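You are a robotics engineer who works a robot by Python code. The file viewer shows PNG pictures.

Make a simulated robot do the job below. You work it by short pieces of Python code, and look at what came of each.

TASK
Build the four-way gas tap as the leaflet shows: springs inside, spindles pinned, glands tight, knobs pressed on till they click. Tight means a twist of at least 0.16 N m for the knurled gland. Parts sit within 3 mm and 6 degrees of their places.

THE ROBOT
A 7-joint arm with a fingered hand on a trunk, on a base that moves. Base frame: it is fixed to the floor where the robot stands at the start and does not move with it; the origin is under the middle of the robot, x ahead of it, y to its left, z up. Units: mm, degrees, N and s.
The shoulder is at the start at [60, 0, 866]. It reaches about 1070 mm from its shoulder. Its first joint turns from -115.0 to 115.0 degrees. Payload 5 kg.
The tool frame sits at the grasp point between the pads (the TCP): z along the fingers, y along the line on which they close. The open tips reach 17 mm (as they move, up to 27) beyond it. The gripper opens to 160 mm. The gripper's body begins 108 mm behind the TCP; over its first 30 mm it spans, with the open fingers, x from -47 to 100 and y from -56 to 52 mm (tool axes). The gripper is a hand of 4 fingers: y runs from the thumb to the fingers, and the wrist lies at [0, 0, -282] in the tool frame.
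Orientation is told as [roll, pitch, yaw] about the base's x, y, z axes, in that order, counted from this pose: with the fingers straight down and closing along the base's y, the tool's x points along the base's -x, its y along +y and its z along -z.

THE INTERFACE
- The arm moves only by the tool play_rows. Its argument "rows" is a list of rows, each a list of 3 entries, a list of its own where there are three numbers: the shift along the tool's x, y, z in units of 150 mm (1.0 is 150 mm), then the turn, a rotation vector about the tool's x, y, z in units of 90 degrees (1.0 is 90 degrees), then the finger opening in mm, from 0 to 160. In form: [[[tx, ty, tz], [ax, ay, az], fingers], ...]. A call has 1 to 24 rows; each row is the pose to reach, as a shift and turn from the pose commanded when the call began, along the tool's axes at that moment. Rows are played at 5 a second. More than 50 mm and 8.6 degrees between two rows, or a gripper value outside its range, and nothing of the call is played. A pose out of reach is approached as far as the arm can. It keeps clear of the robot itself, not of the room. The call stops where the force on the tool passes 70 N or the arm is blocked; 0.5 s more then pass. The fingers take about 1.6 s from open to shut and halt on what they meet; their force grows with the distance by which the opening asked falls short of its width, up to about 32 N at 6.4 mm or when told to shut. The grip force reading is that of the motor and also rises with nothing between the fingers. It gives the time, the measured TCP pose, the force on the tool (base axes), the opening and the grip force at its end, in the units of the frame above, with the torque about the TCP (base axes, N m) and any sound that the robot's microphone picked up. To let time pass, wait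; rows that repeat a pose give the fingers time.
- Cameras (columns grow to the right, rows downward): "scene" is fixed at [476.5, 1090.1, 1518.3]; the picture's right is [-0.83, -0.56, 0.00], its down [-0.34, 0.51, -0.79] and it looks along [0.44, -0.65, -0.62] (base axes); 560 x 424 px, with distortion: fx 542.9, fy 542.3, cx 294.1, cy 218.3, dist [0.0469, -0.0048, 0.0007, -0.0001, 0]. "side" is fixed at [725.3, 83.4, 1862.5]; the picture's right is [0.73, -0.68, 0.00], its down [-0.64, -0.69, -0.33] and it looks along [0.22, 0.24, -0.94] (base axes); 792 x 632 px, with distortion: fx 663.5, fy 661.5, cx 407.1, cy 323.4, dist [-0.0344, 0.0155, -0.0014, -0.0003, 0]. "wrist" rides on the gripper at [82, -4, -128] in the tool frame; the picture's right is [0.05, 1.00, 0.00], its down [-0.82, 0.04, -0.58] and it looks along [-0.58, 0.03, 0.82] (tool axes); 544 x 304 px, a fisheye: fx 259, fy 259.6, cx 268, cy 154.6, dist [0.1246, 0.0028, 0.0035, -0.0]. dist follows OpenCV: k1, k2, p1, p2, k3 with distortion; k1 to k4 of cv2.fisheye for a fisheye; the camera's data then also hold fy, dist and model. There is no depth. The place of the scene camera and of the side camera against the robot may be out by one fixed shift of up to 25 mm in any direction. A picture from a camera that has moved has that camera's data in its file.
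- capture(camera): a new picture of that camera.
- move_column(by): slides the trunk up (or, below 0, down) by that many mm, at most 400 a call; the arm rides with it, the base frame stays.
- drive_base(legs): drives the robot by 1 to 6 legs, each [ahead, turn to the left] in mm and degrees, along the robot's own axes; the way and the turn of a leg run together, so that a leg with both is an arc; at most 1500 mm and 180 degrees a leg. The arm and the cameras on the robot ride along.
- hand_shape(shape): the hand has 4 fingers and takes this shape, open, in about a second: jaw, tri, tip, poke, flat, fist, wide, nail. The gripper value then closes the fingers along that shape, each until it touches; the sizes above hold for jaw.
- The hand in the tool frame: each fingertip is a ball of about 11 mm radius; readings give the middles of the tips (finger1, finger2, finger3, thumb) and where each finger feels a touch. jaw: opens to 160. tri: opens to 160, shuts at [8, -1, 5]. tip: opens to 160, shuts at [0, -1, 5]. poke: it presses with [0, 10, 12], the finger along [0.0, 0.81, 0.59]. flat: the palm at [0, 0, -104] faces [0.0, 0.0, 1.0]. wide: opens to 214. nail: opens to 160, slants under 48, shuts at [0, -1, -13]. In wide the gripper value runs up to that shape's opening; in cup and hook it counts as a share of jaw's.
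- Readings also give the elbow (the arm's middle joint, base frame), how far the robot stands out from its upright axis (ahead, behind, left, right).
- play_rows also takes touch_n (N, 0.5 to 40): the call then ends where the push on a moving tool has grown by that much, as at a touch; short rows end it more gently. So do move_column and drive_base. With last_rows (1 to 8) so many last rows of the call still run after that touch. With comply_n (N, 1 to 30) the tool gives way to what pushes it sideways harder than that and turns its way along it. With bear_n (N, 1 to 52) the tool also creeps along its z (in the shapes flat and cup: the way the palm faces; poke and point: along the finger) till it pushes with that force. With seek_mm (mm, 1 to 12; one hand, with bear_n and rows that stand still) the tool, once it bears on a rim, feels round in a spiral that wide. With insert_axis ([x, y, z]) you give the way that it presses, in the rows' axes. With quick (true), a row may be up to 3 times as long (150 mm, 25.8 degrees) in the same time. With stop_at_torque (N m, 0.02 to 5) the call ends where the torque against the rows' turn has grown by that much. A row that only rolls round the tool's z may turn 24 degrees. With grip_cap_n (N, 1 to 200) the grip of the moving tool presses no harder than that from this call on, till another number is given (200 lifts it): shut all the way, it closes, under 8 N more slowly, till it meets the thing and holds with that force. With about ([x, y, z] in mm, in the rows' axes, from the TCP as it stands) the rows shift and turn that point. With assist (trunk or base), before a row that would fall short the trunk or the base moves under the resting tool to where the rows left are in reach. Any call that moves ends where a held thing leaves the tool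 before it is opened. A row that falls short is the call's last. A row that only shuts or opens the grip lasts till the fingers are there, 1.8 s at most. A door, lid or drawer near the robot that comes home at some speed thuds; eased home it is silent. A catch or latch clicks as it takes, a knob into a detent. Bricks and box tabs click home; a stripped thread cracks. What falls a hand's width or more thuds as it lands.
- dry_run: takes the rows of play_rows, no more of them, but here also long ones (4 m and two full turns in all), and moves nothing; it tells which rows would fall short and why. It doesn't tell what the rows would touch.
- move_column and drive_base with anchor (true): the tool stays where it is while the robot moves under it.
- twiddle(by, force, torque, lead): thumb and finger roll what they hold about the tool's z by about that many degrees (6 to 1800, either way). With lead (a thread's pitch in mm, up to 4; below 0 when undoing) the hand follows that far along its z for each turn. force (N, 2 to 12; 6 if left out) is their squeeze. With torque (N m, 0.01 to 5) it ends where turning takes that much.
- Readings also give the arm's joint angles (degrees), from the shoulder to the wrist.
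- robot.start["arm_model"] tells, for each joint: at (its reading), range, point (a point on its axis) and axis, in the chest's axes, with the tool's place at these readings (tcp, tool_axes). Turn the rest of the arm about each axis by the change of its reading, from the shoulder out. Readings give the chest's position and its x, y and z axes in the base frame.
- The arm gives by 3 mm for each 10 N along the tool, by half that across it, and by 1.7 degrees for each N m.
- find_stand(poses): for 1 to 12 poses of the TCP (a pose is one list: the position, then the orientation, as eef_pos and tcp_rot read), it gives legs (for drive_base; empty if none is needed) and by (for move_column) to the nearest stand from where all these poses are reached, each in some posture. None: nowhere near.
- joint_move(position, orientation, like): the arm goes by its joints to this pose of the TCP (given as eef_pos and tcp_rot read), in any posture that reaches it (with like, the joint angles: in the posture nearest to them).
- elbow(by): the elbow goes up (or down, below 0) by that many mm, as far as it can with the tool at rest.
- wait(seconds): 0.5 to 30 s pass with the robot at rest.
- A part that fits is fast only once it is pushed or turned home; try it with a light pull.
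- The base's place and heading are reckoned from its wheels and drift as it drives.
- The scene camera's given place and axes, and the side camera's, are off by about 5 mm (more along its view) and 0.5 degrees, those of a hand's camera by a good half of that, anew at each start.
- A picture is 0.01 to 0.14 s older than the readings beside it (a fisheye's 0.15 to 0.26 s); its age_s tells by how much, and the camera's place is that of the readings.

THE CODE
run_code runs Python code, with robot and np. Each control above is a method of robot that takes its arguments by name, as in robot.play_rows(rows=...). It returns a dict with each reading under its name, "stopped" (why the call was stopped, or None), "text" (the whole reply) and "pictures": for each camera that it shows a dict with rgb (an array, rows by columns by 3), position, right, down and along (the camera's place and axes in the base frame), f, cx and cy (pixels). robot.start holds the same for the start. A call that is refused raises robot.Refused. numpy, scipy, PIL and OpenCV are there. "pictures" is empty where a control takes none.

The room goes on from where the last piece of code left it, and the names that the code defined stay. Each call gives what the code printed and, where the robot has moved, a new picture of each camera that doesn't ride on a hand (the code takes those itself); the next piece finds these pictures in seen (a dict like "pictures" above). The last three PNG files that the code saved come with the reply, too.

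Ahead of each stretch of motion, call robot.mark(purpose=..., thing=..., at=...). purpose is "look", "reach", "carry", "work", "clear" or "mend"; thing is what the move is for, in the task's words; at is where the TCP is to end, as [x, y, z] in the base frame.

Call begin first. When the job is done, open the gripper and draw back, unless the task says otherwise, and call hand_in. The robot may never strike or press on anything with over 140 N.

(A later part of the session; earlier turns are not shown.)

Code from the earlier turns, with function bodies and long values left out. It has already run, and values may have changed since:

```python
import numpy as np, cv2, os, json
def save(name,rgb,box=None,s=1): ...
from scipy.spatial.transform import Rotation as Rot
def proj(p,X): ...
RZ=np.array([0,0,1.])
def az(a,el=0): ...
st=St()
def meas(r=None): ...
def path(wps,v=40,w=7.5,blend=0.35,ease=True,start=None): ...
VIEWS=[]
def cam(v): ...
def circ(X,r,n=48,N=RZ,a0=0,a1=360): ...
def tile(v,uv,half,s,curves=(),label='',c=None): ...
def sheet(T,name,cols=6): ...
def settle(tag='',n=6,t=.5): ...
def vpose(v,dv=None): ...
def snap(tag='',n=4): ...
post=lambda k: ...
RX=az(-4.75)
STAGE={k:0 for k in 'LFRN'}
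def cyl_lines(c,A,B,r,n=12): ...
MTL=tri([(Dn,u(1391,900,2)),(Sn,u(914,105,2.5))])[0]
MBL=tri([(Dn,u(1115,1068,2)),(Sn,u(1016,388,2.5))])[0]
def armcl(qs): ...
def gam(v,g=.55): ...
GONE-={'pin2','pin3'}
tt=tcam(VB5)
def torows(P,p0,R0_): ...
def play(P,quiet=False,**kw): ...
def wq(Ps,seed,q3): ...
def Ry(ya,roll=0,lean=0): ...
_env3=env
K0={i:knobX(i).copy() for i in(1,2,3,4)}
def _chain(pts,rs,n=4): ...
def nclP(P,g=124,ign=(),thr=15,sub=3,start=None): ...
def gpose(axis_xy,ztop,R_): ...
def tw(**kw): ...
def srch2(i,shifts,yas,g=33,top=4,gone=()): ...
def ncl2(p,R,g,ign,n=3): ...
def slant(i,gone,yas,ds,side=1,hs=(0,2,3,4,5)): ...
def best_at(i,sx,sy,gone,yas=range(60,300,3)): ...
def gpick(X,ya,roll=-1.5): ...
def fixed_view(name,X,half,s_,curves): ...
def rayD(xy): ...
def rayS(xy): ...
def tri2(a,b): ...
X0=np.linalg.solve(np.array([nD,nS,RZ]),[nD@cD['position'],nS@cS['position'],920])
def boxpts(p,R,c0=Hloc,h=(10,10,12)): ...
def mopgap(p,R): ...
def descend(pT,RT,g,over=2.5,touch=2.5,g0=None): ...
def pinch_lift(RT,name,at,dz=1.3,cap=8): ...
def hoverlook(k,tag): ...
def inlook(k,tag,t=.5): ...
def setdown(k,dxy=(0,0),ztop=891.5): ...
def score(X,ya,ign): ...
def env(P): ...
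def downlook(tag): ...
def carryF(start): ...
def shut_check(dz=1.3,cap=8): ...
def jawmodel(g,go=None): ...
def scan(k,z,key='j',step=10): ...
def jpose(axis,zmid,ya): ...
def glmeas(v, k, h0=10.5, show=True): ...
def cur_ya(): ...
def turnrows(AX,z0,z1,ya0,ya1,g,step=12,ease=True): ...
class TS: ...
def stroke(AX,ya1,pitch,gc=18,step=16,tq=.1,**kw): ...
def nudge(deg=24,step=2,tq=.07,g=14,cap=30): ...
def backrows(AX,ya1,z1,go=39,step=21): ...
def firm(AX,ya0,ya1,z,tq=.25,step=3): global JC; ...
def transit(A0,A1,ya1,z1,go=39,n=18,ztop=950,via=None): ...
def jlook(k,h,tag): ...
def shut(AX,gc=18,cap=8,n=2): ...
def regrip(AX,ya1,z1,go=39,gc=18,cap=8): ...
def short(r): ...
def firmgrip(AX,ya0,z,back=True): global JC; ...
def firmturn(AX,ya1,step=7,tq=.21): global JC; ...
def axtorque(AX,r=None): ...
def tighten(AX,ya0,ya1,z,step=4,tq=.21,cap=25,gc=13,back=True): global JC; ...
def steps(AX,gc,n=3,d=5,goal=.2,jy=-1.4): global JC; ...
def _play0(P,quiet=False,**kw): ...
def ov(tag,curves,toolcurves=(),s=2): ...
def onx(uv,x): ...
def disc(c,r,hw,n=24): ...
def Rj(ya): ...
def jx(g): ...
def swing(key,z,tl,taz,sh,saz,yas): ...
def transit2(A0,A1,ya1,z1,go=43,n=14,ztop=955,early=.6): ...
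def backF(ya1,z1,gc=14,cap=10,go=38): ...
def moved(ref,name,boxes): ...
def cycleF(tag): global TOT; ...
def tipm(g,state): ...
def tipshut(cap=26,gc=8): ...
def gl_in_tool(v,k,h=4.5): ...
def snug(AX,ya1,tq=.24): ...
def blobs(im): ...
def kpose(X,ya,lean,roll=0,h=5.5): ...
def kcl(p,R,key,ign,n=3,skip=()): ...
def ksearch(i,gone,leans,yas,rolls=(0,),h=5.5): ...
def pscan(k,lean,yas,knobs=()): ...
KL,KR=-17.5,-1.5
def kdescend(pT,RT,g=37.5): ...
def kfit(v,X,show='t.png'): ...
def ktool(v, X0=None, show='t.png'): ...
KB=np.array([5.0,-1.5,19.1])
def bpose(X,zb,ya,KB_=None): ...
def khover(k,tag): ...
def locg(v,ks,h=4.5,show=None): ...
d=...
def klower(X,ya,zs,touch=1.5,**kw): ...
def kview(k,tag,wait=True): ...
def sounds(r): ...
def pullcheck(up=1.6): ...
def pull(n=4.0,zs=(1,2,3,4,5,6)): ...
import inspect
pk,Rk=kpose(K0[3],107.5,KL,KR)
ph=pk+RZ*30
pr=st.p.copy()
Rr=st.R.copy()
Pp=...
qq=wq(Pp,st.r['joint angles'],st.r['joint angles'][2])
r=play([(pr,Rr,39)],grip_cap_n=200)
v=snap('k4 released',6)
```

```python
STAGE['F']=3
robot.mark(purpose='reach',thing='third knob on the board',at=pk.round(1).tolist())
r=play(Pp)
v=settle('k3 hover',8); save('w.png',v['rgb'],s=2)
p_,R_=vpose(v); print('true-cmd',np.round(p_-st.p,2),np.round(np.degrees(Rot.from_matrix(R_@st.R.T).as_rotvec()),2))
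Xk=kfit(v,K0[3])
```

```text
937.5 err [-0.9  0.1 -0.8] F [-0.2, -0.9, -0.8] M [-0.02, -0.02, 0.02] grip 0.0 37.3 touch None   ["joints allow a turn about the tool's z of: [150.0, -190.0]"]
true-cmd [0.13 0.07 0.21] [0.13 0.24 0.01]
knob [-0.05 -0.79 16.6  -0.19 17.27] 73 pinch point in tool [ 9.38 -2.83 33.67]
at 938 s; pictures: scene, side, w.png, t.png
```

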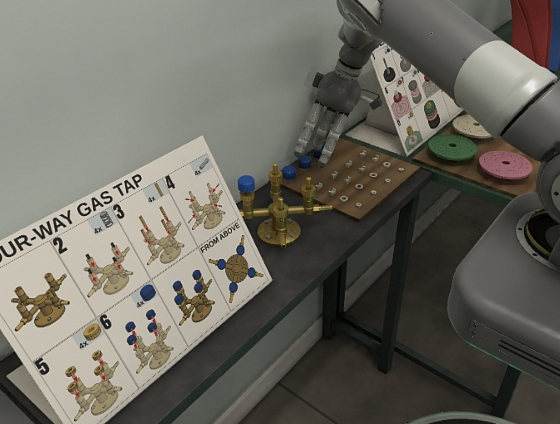

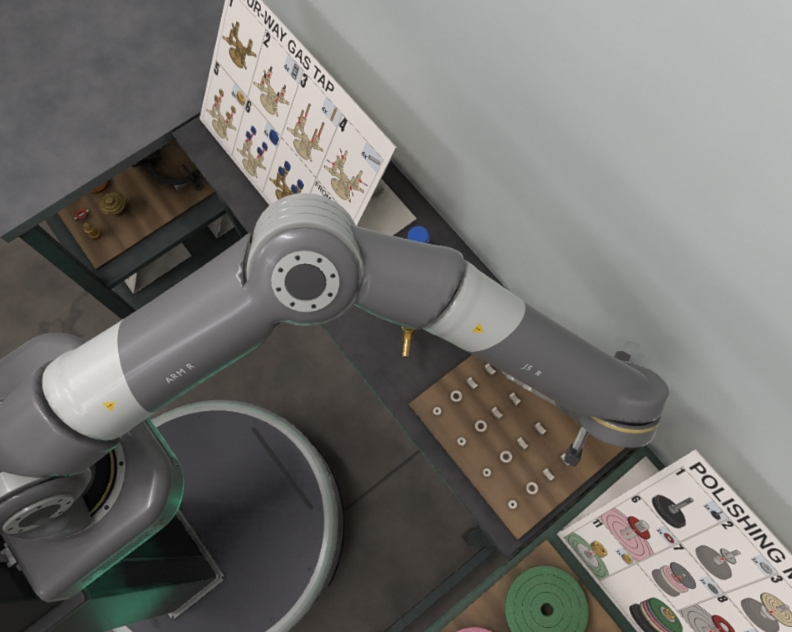

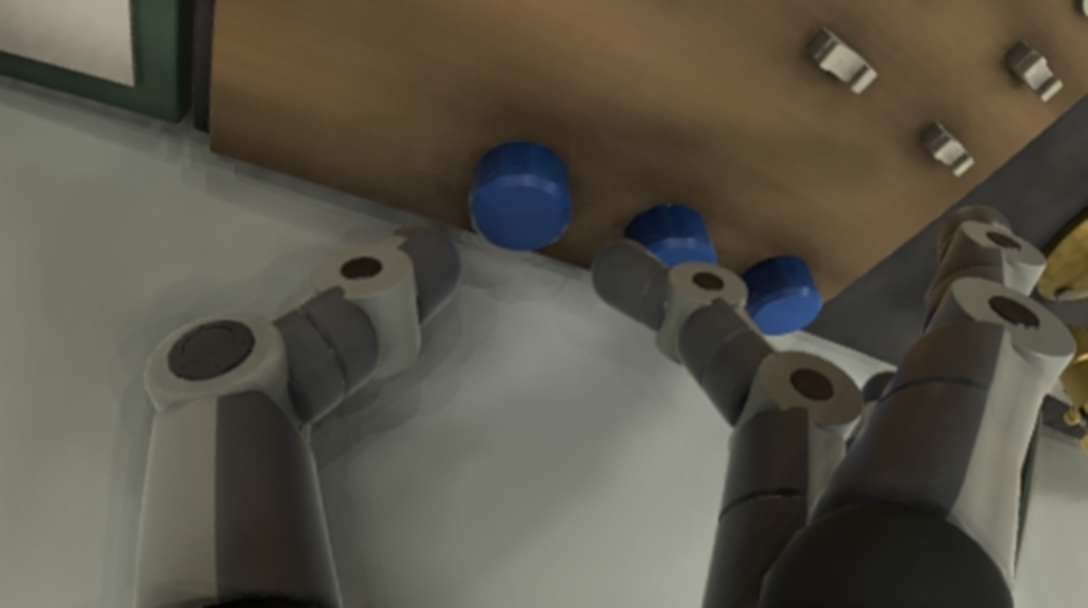

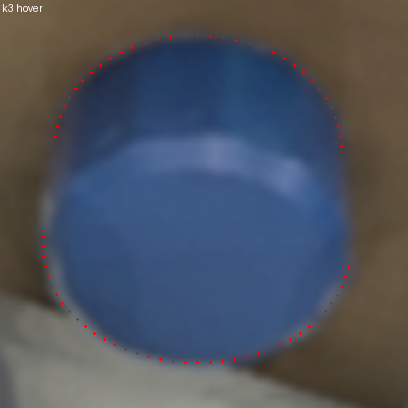

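```python
K0[3]=Xk
pk,Rk=kpose(Xk,107.5,KL,KR)
r=kdescend(pk,Rk)
print(np.round(meas()[0]-pk,1))
v=snap('k3 down',6); save('w.png',v['rgb'],s=2)
p_,R_=vpose(v); print('pinch pt in tool',np.round(R_.T@(Xk-RZ*5.5-p_),2))
```

```text
[resync] [0.84 0.3  2.3 ]
   940.0 err [0. 0. 0.] F [-0.8, 1.3, 0.8] M [-0.05, -0.01, 0.02] grip 0.1 37.5 touch [None, None, None, [7.1, -33.8, 18.8]] stopped in row 7: the force on the tool changed by as much as was asked; the commanded pose now lies on the row's line, as far along as the tool got  ["joints allow a turn about the tool's z of: [150.0, -190.0]"]
[0.8 0.3 2.3]
pinch pt in tool [ 1.25 -1.55  7.62]
at 940 s; pictures: scene, side, w.png
```

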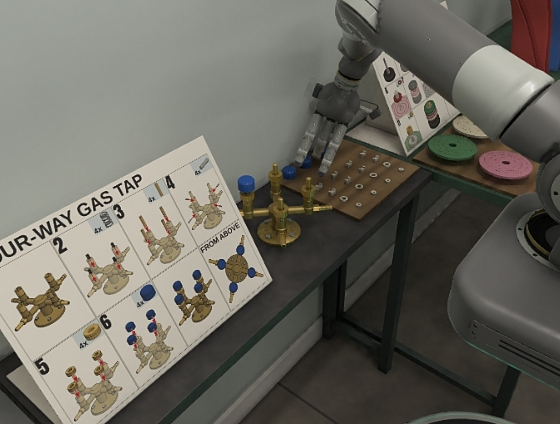

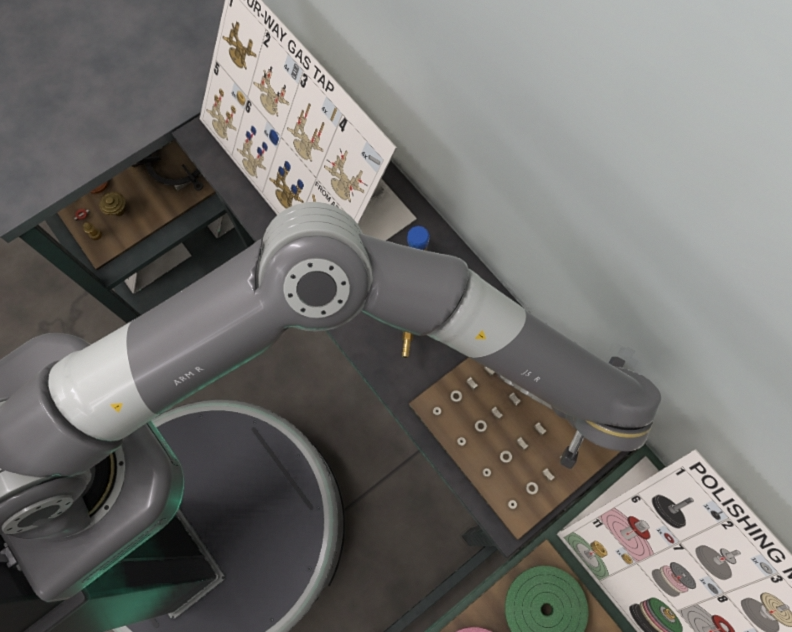

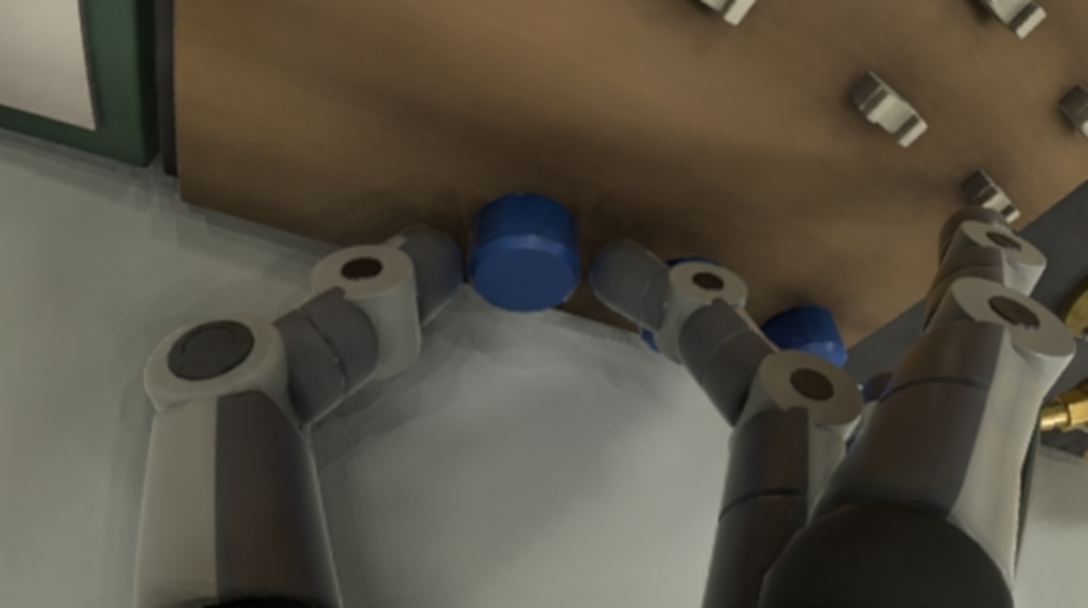

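```python
import linecache
for k,yas in (('R',range(120,142,3)),):
    for ya in yas:
        p,R=bpose(post(k),884+17,ya)
        print(k,ya,[ (key,kcl(p,R,key,('post'+k,'knob3'),2)) for key in('ko','ki','ka')])
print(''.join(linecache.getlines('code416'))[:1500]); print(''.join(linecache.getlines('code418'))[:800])
```

```text
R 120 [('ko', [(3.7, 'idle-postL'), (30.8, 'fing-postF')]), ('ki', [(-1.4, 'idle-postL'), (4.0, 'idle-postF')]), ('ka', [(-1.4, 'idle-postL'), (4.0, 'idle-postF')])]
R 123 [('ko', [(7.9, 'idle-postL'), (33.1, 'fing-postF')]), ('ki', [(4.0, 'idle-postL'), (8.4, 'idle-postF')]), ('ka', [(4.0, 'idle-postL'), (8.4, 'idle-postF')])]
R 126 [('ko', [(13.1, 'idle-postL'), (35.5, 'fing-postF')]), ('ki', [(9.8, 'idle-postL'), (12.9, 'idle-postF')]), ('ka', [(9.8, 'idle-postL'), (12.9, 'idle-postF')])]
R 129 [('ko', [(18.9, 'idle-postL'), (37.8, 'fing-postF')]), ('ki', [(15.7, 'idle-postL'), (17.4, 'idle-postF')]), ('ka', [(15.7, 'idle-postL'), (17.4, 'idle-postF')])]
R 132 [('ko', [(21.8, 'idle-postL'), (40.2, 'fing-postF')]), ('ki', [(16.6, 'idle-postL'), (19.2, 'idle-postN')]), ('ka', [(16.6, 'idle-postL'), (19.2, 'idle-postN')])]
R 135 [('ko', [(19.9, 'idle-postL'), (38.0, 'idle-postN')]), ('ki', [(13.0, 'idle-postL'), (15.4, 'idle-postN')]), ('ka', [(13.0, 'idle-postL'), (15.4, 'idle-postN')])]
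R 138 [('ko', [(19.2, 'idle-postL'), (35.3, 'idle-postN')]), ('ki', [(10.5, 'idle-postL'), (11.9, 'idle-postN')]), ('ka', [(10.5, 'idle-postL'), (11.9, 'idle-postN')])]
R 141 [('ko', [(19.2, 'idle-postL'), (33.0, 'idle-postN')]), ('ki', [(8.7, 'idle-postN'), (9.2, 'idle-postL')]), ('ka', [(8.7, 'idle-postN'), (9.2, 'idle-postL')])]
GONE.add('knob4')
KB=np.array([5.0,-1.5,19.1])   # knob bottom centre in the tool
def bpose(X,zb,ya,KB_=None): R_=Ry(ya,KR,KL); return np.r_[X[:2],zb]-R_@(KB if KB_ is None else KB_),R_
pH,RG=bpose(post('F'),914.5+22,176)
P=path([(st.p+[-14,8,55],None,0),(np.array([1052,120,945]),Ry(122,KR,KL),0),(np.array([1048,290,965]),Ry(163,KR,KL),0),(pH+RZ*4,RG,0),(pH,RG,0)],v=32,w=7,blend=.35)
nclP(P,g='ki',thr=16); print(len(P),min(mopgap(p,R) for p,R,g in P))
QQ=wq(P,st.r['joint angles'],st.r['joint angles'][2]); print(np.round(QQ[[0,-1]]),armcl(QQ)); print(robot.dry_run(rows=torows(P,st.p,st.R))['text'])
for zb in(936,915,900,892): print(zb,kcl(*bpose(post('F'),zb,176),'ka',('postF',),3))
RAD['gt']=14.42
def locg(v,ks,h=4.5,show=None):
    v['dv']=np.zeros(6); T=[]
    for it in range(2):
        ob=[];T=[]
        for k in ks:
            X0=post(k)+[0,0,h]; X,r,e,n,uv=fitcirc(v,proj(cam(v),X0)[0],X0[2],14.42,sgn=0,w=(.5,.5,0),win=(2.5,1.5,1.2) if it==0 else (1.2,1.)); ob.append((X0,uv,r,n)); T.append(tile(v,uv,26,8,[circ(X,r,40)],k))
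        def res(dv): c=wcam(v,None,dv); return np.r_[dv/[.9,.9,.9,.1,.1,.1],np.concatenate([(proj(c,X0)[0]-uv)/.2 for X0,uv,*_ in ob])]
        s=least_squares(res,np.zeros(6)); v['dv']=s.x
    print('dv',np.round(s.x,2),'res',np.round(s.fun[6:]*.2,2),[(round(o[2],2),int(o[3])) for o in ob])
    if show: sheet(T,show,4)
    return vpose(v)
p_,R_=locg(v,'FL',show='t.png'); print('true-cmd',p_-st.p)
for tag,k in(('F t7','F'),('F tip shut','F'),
at 940 s; pictures: none, as the robot has not moved
```

```python
p0_=st.p.copy(); R_=st.R.copy()
YR=131
pH,RG=bpose(post('R'),914.5+22,YR)
pl=p0_+RZ*9-RX*1
GONE.add('knob3')
Pc=path([(pl+[-14,8,55],R_,0),(np.array([1052,150,950]),Ry(120,KR,KL),0),(pH+[0,-25,16],RG,0),(pH,RG,0)],v=32,w=7,blend=.35,start=(pl,R_,0))
nclP(Pc,g='ki',thr=18,start=(pl,R_,0)); print(len(Pc))
print(robot.dry_run(rows=torows(Pc,st.p,st.R))['text'])
r=play([(p0_-RZ*1.6,R_,37.5),(p0_-RZ*1.6,R_,0),(p0_-RZ*1.6,R_,0)],grip_cap_n=9); print(r['fingertips'])
robot.mark(purpose='carry',thing='third knob',at=[1045,297,925])
r=play([(p0_+RZ*3,R_,0),(pl,R_,0)])
v=settle('k3 lift',6); T_,a_=ktool(v,show='t.png'); save('w.png',v['rgb'],s=2); short(st.r)
```

```text
ncl: [('box-wall', (9.9, 0)), ('idle-cradle2', (12.3, 0)), ('idle-board', (13.0, 0)), ('idle-knob1', (14.1, 0)), ('tipF-knob2', (14.1, 0))]
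13
every row is in reach
fingertips at the last pose, as now bent (base frame): [[936.0, 368.0, 966.0], [1024.0, 321.0, 952.0], [978.0, 407.0, 984.0], [1064.0, 275.0, 953.0]]
   941.3 err [-0.5  0.2  1.2] F [0.5, -0.9, 2.6] M [-0.11, -0.04, 0.01] grip 9.1 30.0 touch [None, [-0.9, 15.8, 6.3], None, [1.6, -20.7, 7.4]]   ["joints allow a turn about the tool's z of: [150.0, -190.0]"]
[[30.5, 116.3, -8.4], [-0.4, 23.6, 5.8], [-29.5, 116.1, -7.6], [0.5, -27.9, 4.3]]
   942.2 err [-0.6  1.8  0.5] F [0.0, 0.2, 0.2] M [0.02, 0.01, 0.02] grip 3.8 31.1 touch [None, [-0.4, 16.3, 5.5], None, [-0.6, -17.6, 5.4]]   ["joints allow a turn about the tool's z of: [150.0, -190.0]"]
knob top in tool [-0.85 -0.97  1.43] tilt [ 1.  -2.4] px [260.82 140.71] [262.41 116.79] 59
   942.7 err [-0.7  1.7  0.6] F [-0.2, -0.3, 0.3] M [0.0, -0.02, -0.02] grip 3.8 31.1 touch [None, [-1.0, 16.8, 5.7], None, [-1.4, -18.5, 4.8]]   []
at 943 s; pictures: scene, side, t.png, w.png
```

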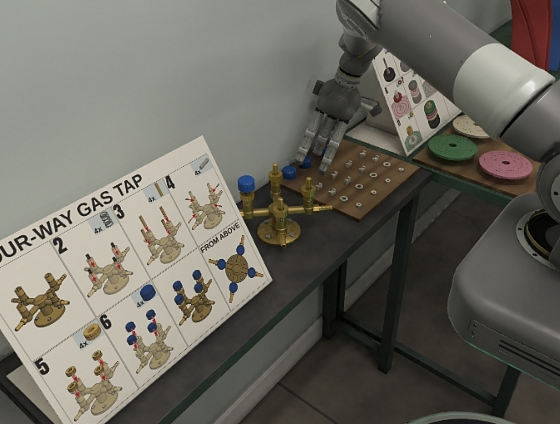

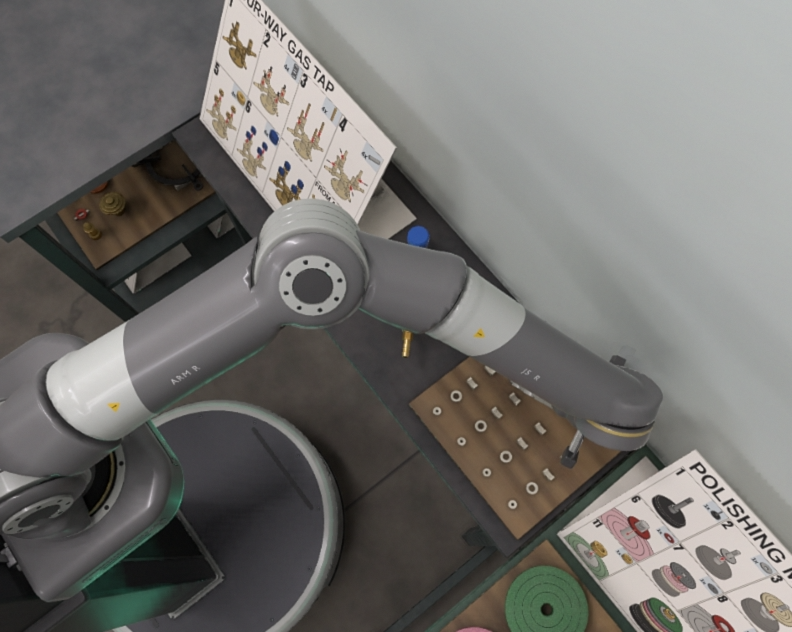

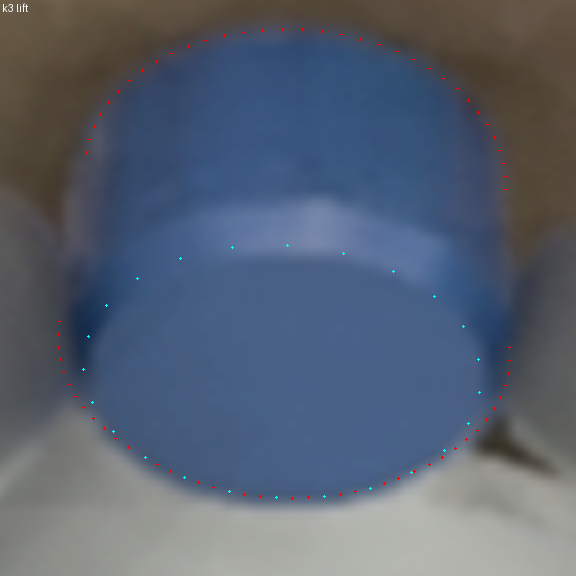

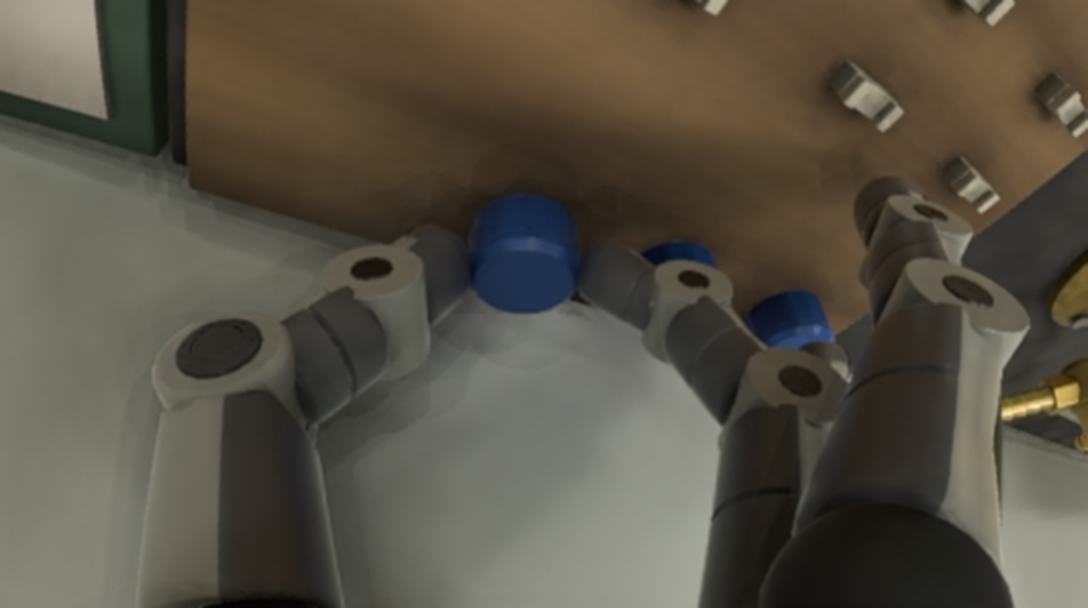

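```python
r=play(Pc)
v=khover('R','kR hover')
```

```text
945.7 err [-0.   0.   1.2] F [-0.9, -0.2, 0.5] M [0.01, -0.01, 0.03] grip 4.2 29.9 touch [None, [-1.5, 16.4, 6.0], None, [-0.4, -18.5, 4.8]]   ["joints allow a turn about the tool's z of: [160.0, -180.0]"]
knob top in tool [-1.1  -0.02  4.26] tilt [-7.8  0.1] px [262.54 138.55] [262.59 118.52] 55
true-cmd [-0.49  0.12  1.63] [0.29 0.16 0.21] bottom-post [ 1.7   3.67 51.11] axis [-0.1  -0.09  0.99] 4.1
at 946 s; pictures: scene, side, t0.png, w.png, t.png
```

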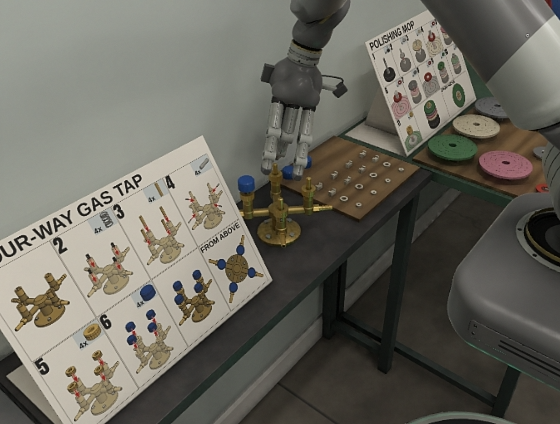

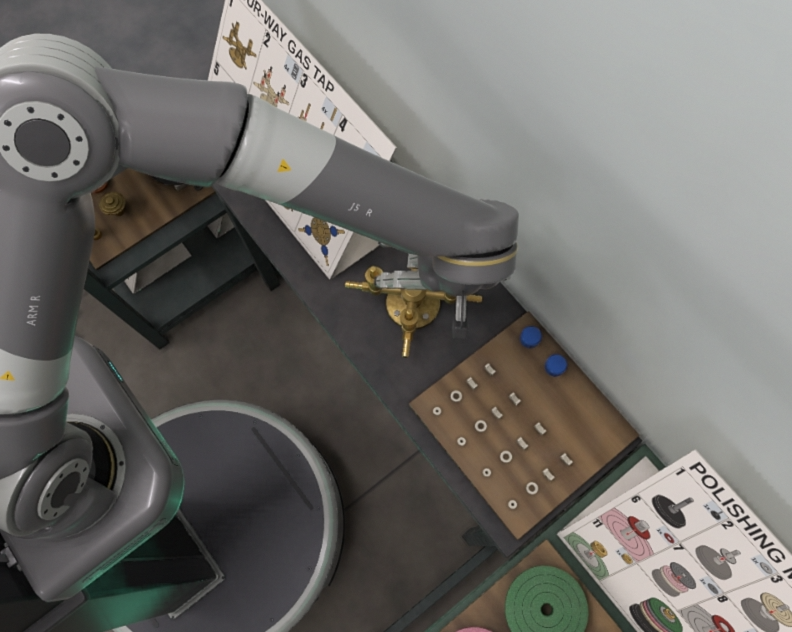

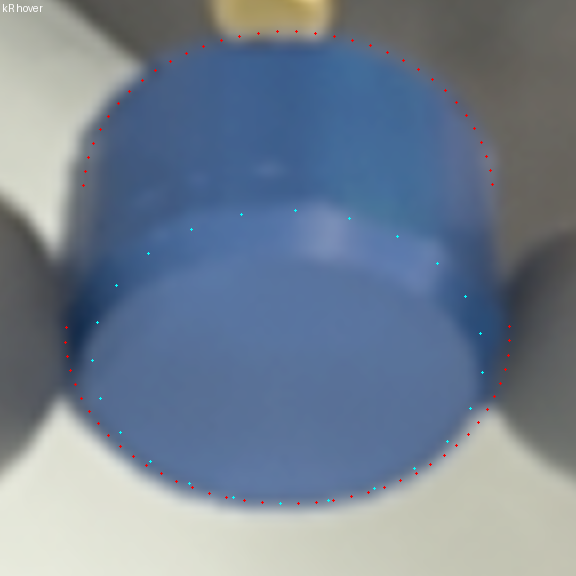

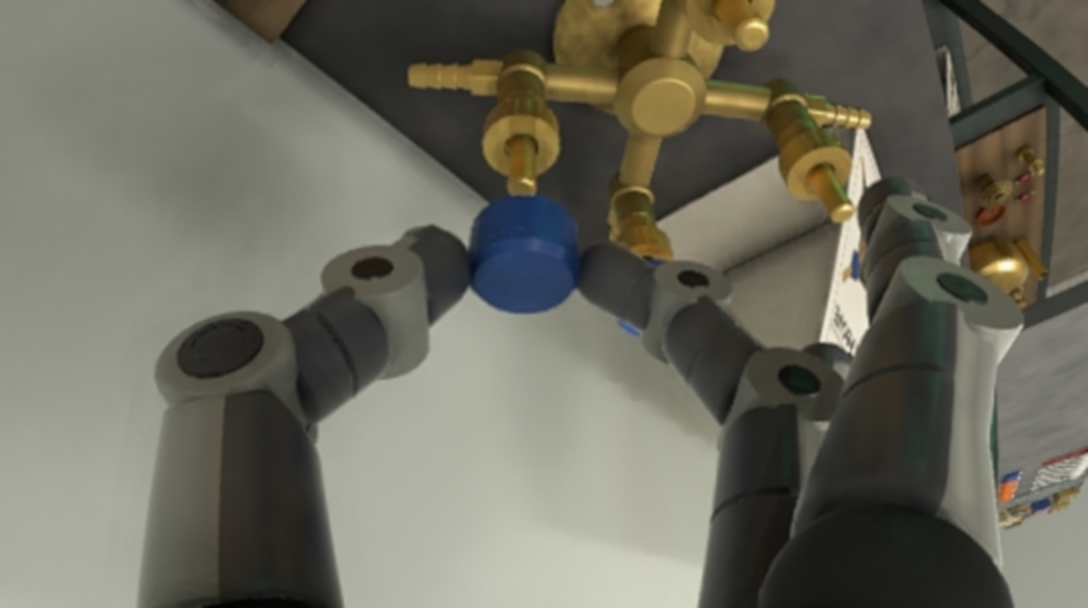

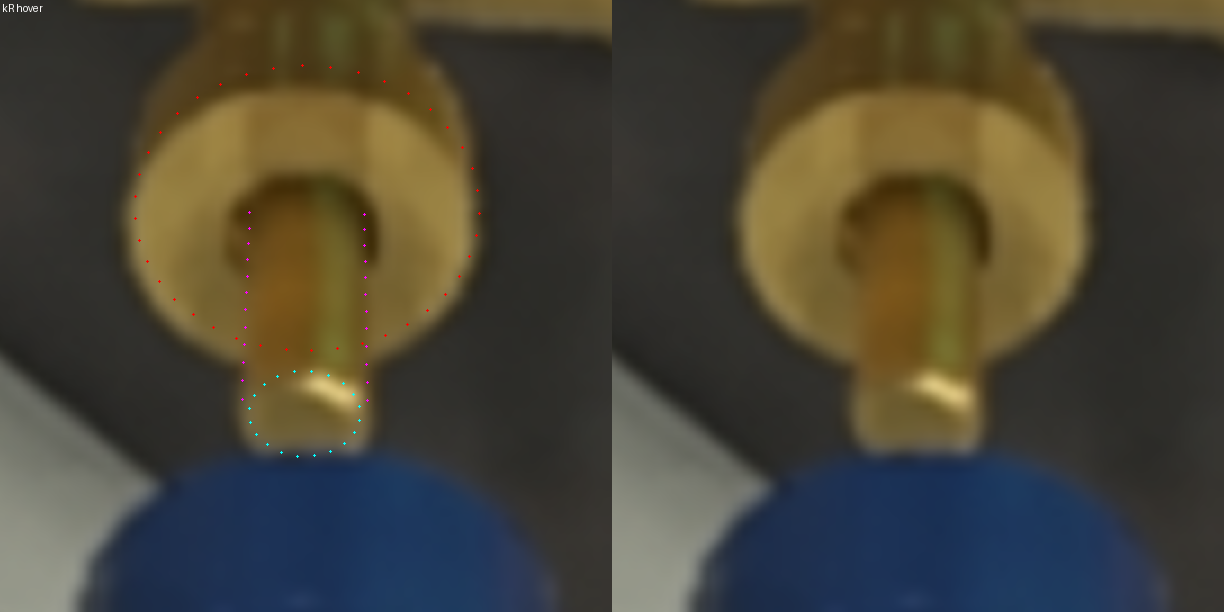

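```python
p_,R_=locg(v,'RL',show='t0.png'); print('true-cmd',p_-st.p,np.degrees(Rot.from_matrix(R_@st.R.T).as_rotvec()))
print('knob bottom - post',np.round(p_+R_@KB-post('R'),2))
c=cam(v); X=post('R'); u=proj(c,X+[0,0,17])[0]
cur=[circ(X+[0,0,4.5],14.42,40),circ(X+[0,0,30.5],4.2,20),cyl_lines(c,X+[0,0,29],X+[0,0,4.5],4.8)]
v0=[x for x in VIEWS if x['tag']=='kF hover'][-1]; v1=[x for x in VIEWS if x['tag']=='k3 lift'][-1]
a0=R_.T@RZ; ring=np.array([KB+ (R_.T@az(t))*16.5 for t in range(0,360,10)]); top=np.array([KB+a0*19.3+(R_.T@az(t))*14.4 for t in range(0,360,10)])
uc=proj(tt,KB)[0]+[0,12]
sheet([tile(v,u,34,8,cur,'R')]+[tile(gam(x,.7),uc,34,8,[ring,top],x['tag'],c=tt) for x in(v,v0,v1)],'t.png',2)
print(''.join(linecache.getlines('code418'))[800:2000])
```

```text
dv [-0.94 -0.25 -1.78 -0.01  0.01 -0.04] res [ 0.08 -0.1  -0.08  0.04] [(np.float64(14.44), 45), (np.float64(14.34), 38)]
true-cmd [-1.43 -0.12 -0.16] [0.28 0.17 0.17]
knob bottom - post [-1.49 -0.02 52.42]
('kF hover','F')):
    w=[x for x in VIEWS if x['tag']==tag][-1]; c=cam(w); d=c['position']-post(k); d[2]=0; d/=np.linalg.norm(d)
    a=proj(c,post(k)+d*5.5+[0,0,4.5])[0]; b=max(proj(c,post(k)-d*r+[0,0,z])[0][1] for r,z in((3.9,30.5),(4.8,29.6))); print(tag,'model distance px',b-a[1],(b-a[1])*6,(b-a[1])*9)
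at 946 s; pictures: t0.png, t.png
```

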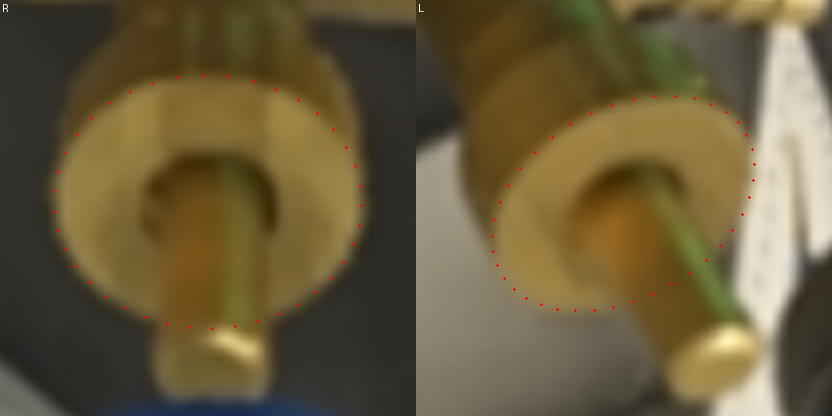

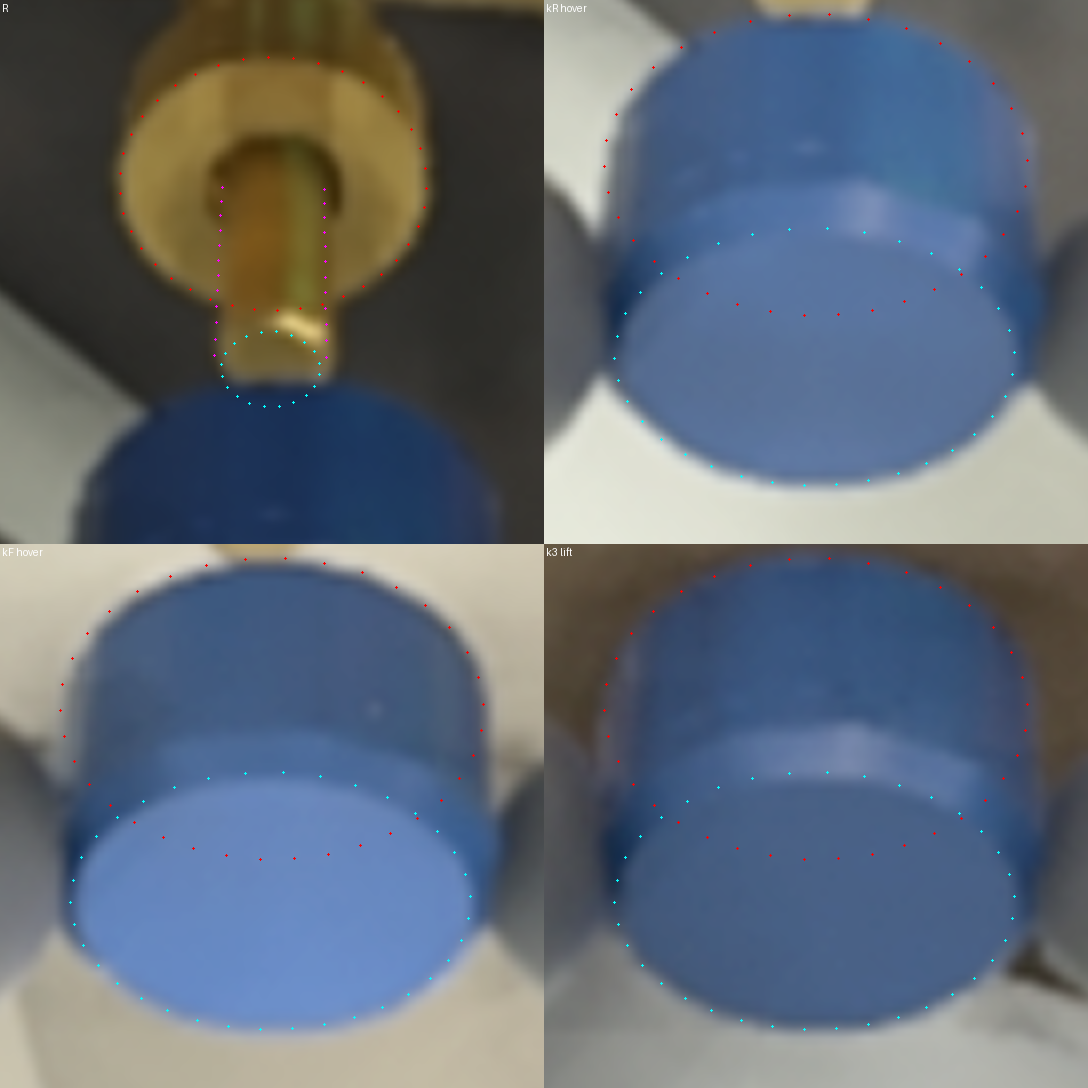

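```python
st.p=st.p+[-1.4,-.1,-.2]
X=post('R'); S1=X+[-1.0,-.4,0]; S2=X+[-.3,-.1,0]
zs=[17.5,13,9,5.5,3,1.5,0,-1.5,-3,-4.5,-6,-7.5,-9,-10.5,-12,-13.5,-15,-16.5]
P=[(*bpose(S1+(S2-S1)*np.clip((-z-3)/6,0,1),914.5+z,YR),0) for z in zs]
r=play(P,touch_n=2.0,grip_cap_n=18)
v=kview('R','kR touch')
```

```text
[resync] [-0.14 -0.26  4.45]
   950.4 err [0. 0. 0.] F [-0.7, -0.4, 1.4] M [-0.02, -0.01, -0.01] grip 9.6 28.8 touch [None, [-0.8, 16.2, 6.4], None, [-0.6, -17.4, 4.5]] stopped in row 18: the force on the tool changed by as much as was asked; the commanded pose now lies on the row's line, as far along as the tool got  ["joints allow a turn about the tool's z of: [160.0, -180.0]"]
bottom-post [-0.53  0.35 18.03] F [0.12, -1.14, 1.23] 7.8 [None, [-0.8, 15.3, 6.7], None, [-1.3, -18.9, 4.5]]
at 951 s; pictures: scene, side, t.png
```

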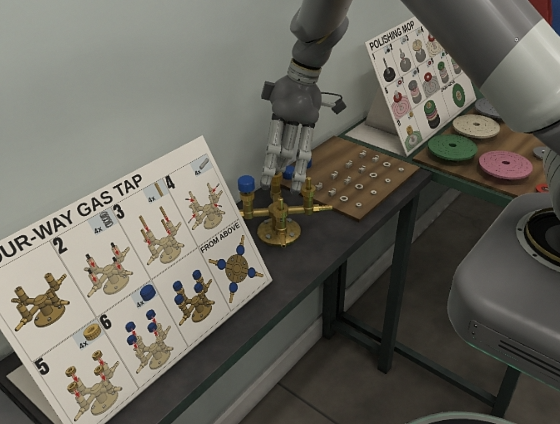

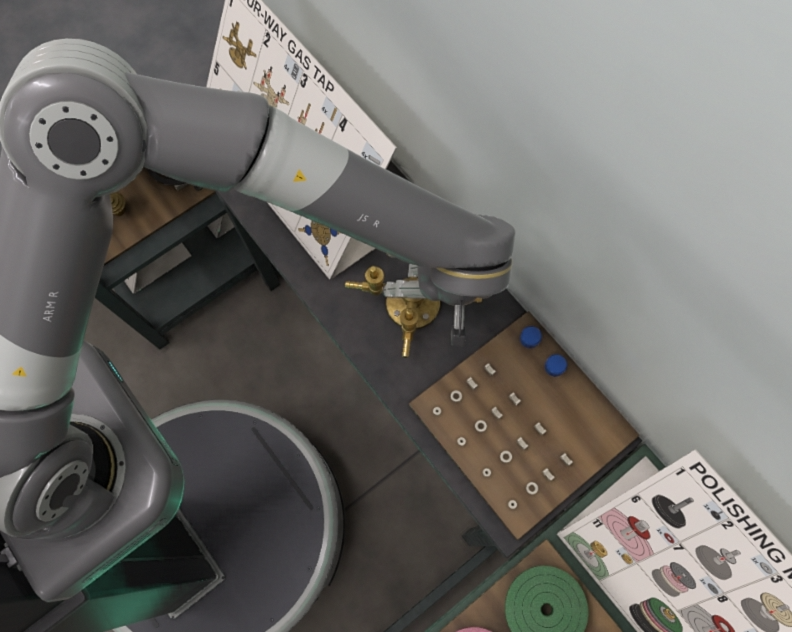

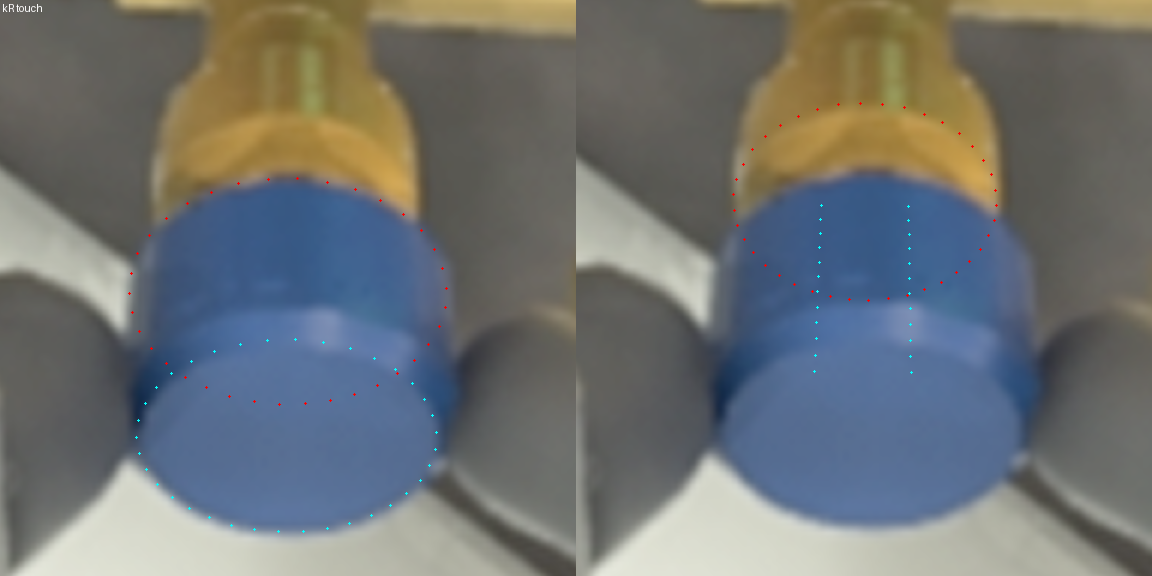

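```python
robot.mark(purpose='work',thing='third knob',at=(st.p-RZ*3).round(1).tolist())
p0_=st.p.copy(); R_=st.R.copy()
r=play([(p0_,R_,0)]*2+[(p0_-RZ*z,R_,0) for z in(1.5,3,4.5,6,6)],grip_cap_n=30); print(sounds(r))
v=kview('R','kR press1',wait=False)
```

```text
952.5 err [ 0.  -0.2  3.6] F [-1.5, -3.6, 7.7] M [-0.01, 0.01, 0.04] grip 30.2 30.1 touch [None, [-0.7, 15.6, 4.8], None, [-1.1, -18.4, 4.1]]   ["joints allow a turn about the tool's z of: [170.0, -180.0]", 'heard: snap']
['heard: snap']
bottom-post [-0.34 -0.21 16.04] F None 30.2 [None, [-0.7, 15.6, 4.8], None, [-1.1, -18.4, 4.1]]
at 953 s; pictures: scene, side, t.png
```

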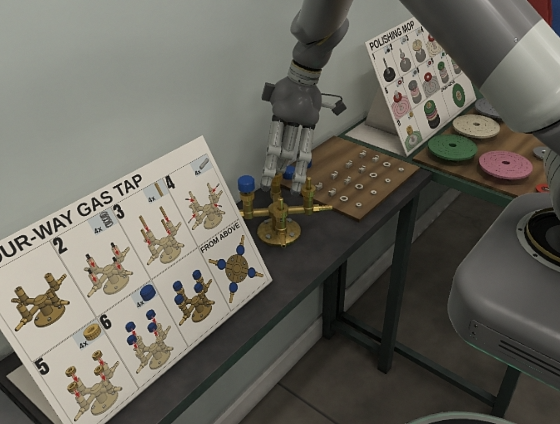

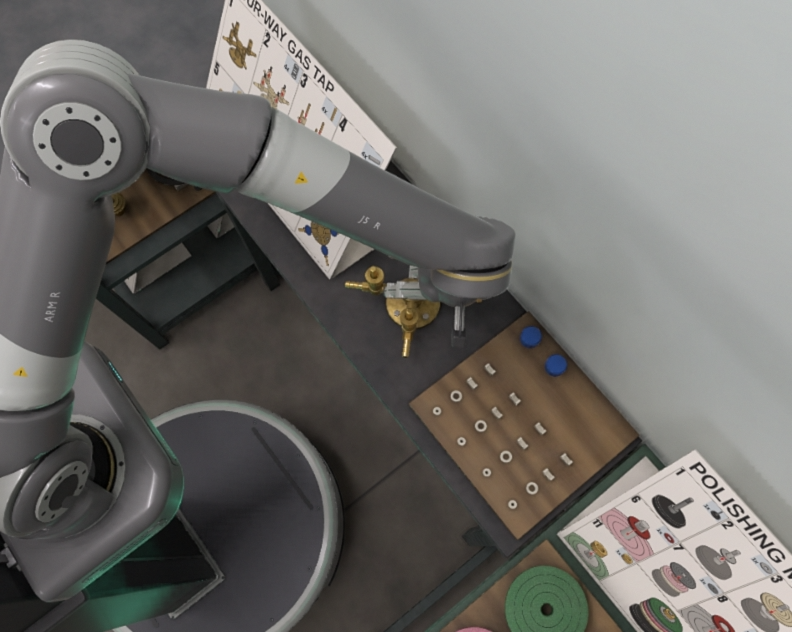

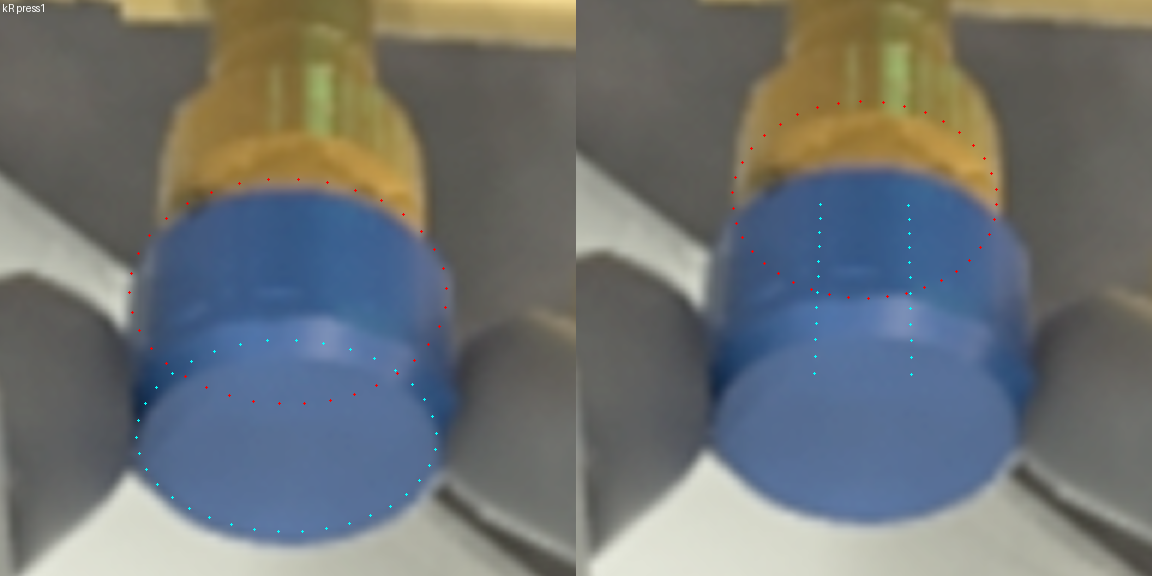

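```python
pm0=meas()[0]
r=play([(p0_+RZ*z,R_,0) for z in(-3,0,2,3.3,3.3,3.3)],grip_cap_n=20); print(sounds(r),r.get('mean force'),np.round(meas()[0]-pm0,1))
v=kview('R','kR pull',wait=False)
```

```text
953.8 err [ 0.5 -0.2 -5.1] F [-0.1, -4.1, -8.4] M [-0.01, 0.02, -0.01] grip 20.5 29.2 touch [None, [-1.1, 16.5, 5.6], None, [-2.0, -18.7, 3.8]]   ["joints allow a turn about the tool's z of: [160.0, -180.0]"]
[] [-0.1, -4.17, -8.13] [0.5 0.  0.6]
bottom-post [-0.7  -0.14 17.28] F [-0.1, -4.17, -8.13] 20.5 [None, [-1.1, 16.5, 5.6], None, [-2.0, -18.7, 3.8]]
at 954 s; pictures: scene, side, t.png
```

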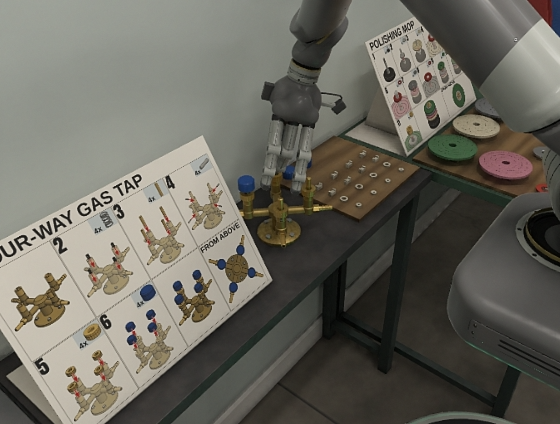

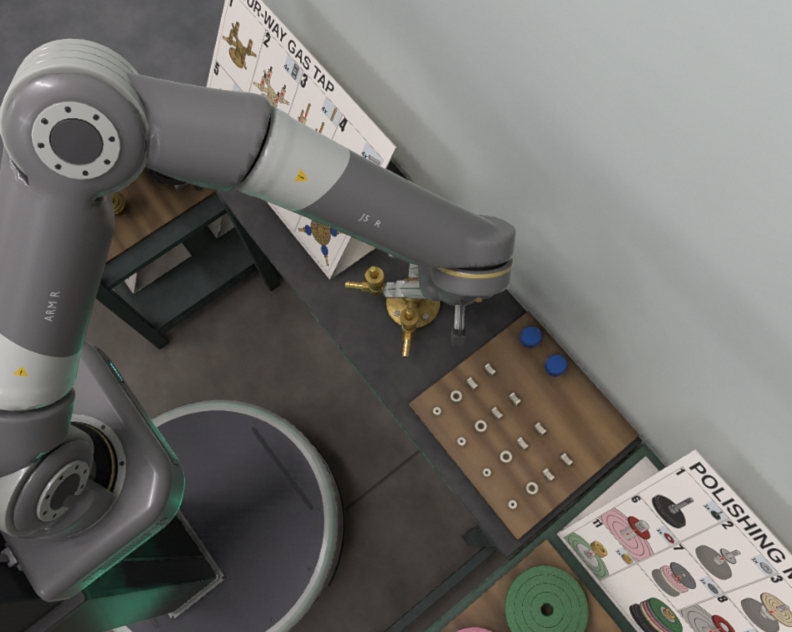

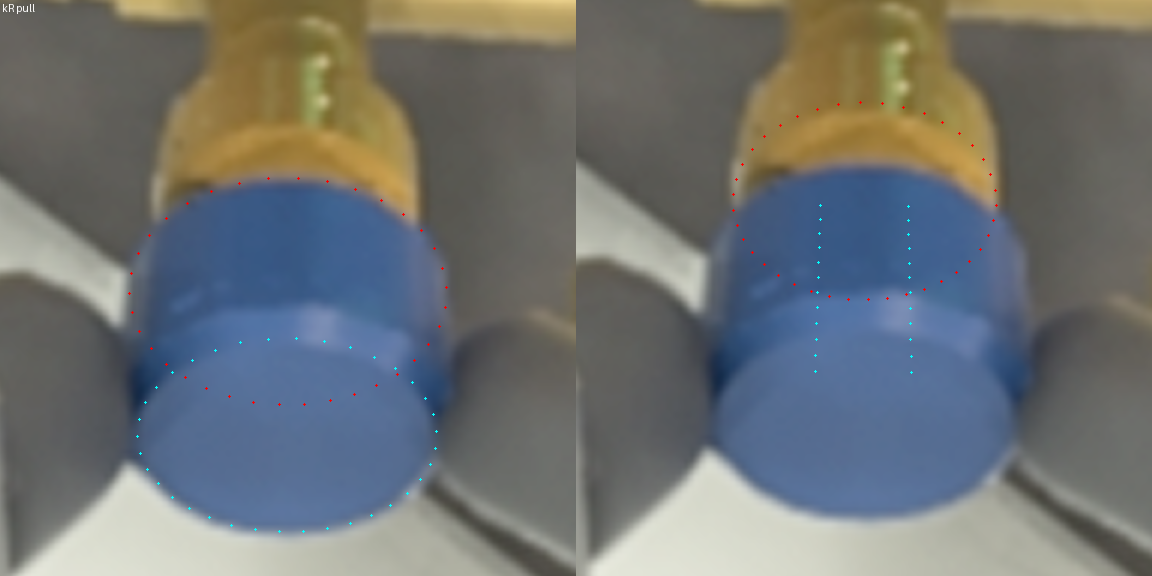

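```python
STAGE['R']=3
for ya in (100,103,105,107.5,110):
    pk,Rk=kpose(K0[2],ya,KL,KR); print(ya,kcl(pk,Rk,'ko',('knob2',),4),kcl(pk,Rk,'ki',('knob2',),4))
pk,Rk=kpose(K0[2],107.5,KL,KR)
for tip in ([30,116,-8],[30,94,3],[30,70,6],[-30,116,-8],[-30,94,3],[-30,70,6]):
    q=pk+RZ*1.2+Rk@np.array(tip); E=env(q[None]); print(tip,q.round(),{k:round(float(x[0]-11),1) for k,x in E.items() if x[0]<32})
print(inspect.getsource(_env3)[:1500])
```

```text
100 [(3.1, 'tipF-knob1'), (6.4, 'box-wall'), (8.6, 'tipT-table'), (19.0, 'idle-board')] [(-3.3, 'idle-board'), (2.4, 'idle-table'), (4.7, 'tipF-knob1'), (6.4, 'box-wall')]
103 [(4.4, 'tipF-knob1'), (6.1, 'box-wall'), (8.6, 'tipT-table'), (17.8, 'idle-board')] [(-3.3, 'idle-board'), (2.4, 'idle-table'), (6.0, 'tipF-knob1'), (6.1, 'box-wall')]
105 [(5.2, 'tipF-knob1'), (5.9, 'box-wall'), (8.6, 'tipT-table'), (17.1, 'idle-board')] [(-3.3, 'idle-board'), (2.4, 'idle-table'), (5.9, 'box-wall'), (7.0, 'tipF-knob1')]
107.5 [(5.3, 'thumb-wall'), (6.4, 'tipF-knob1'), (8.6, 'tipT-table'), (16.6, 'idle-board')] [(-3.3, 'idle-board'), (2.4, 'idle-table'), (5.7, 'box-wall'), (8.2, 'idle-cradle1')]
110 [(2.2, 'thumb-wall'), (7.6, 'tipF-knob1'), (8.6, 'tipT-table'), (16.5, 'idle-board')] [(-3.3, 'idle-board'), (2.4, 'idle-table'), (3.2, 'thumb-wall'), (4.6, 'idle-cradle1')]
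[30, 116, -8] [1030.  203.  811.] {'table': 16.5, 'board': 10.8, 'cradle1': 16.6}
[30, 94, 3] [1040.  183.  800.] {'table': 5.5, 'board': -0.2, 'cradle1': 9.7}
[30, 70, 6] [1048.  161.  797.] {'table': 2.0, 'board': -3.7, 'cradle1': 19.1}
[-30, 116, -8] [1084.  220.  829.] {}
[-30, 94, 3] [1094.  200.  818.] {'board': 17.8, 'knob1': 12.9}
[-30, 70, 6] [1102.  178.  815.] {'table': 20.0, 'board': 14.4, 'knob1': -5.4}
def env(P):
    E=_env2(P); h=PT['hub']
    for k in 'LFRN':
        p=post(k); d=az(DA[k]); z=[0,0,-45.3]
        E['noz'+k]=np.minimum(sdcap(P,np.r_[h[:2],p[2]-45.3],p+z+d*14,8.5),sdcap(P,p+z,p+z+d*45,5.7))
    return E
at 954 s; pictures: none, as the robot has not moved
```

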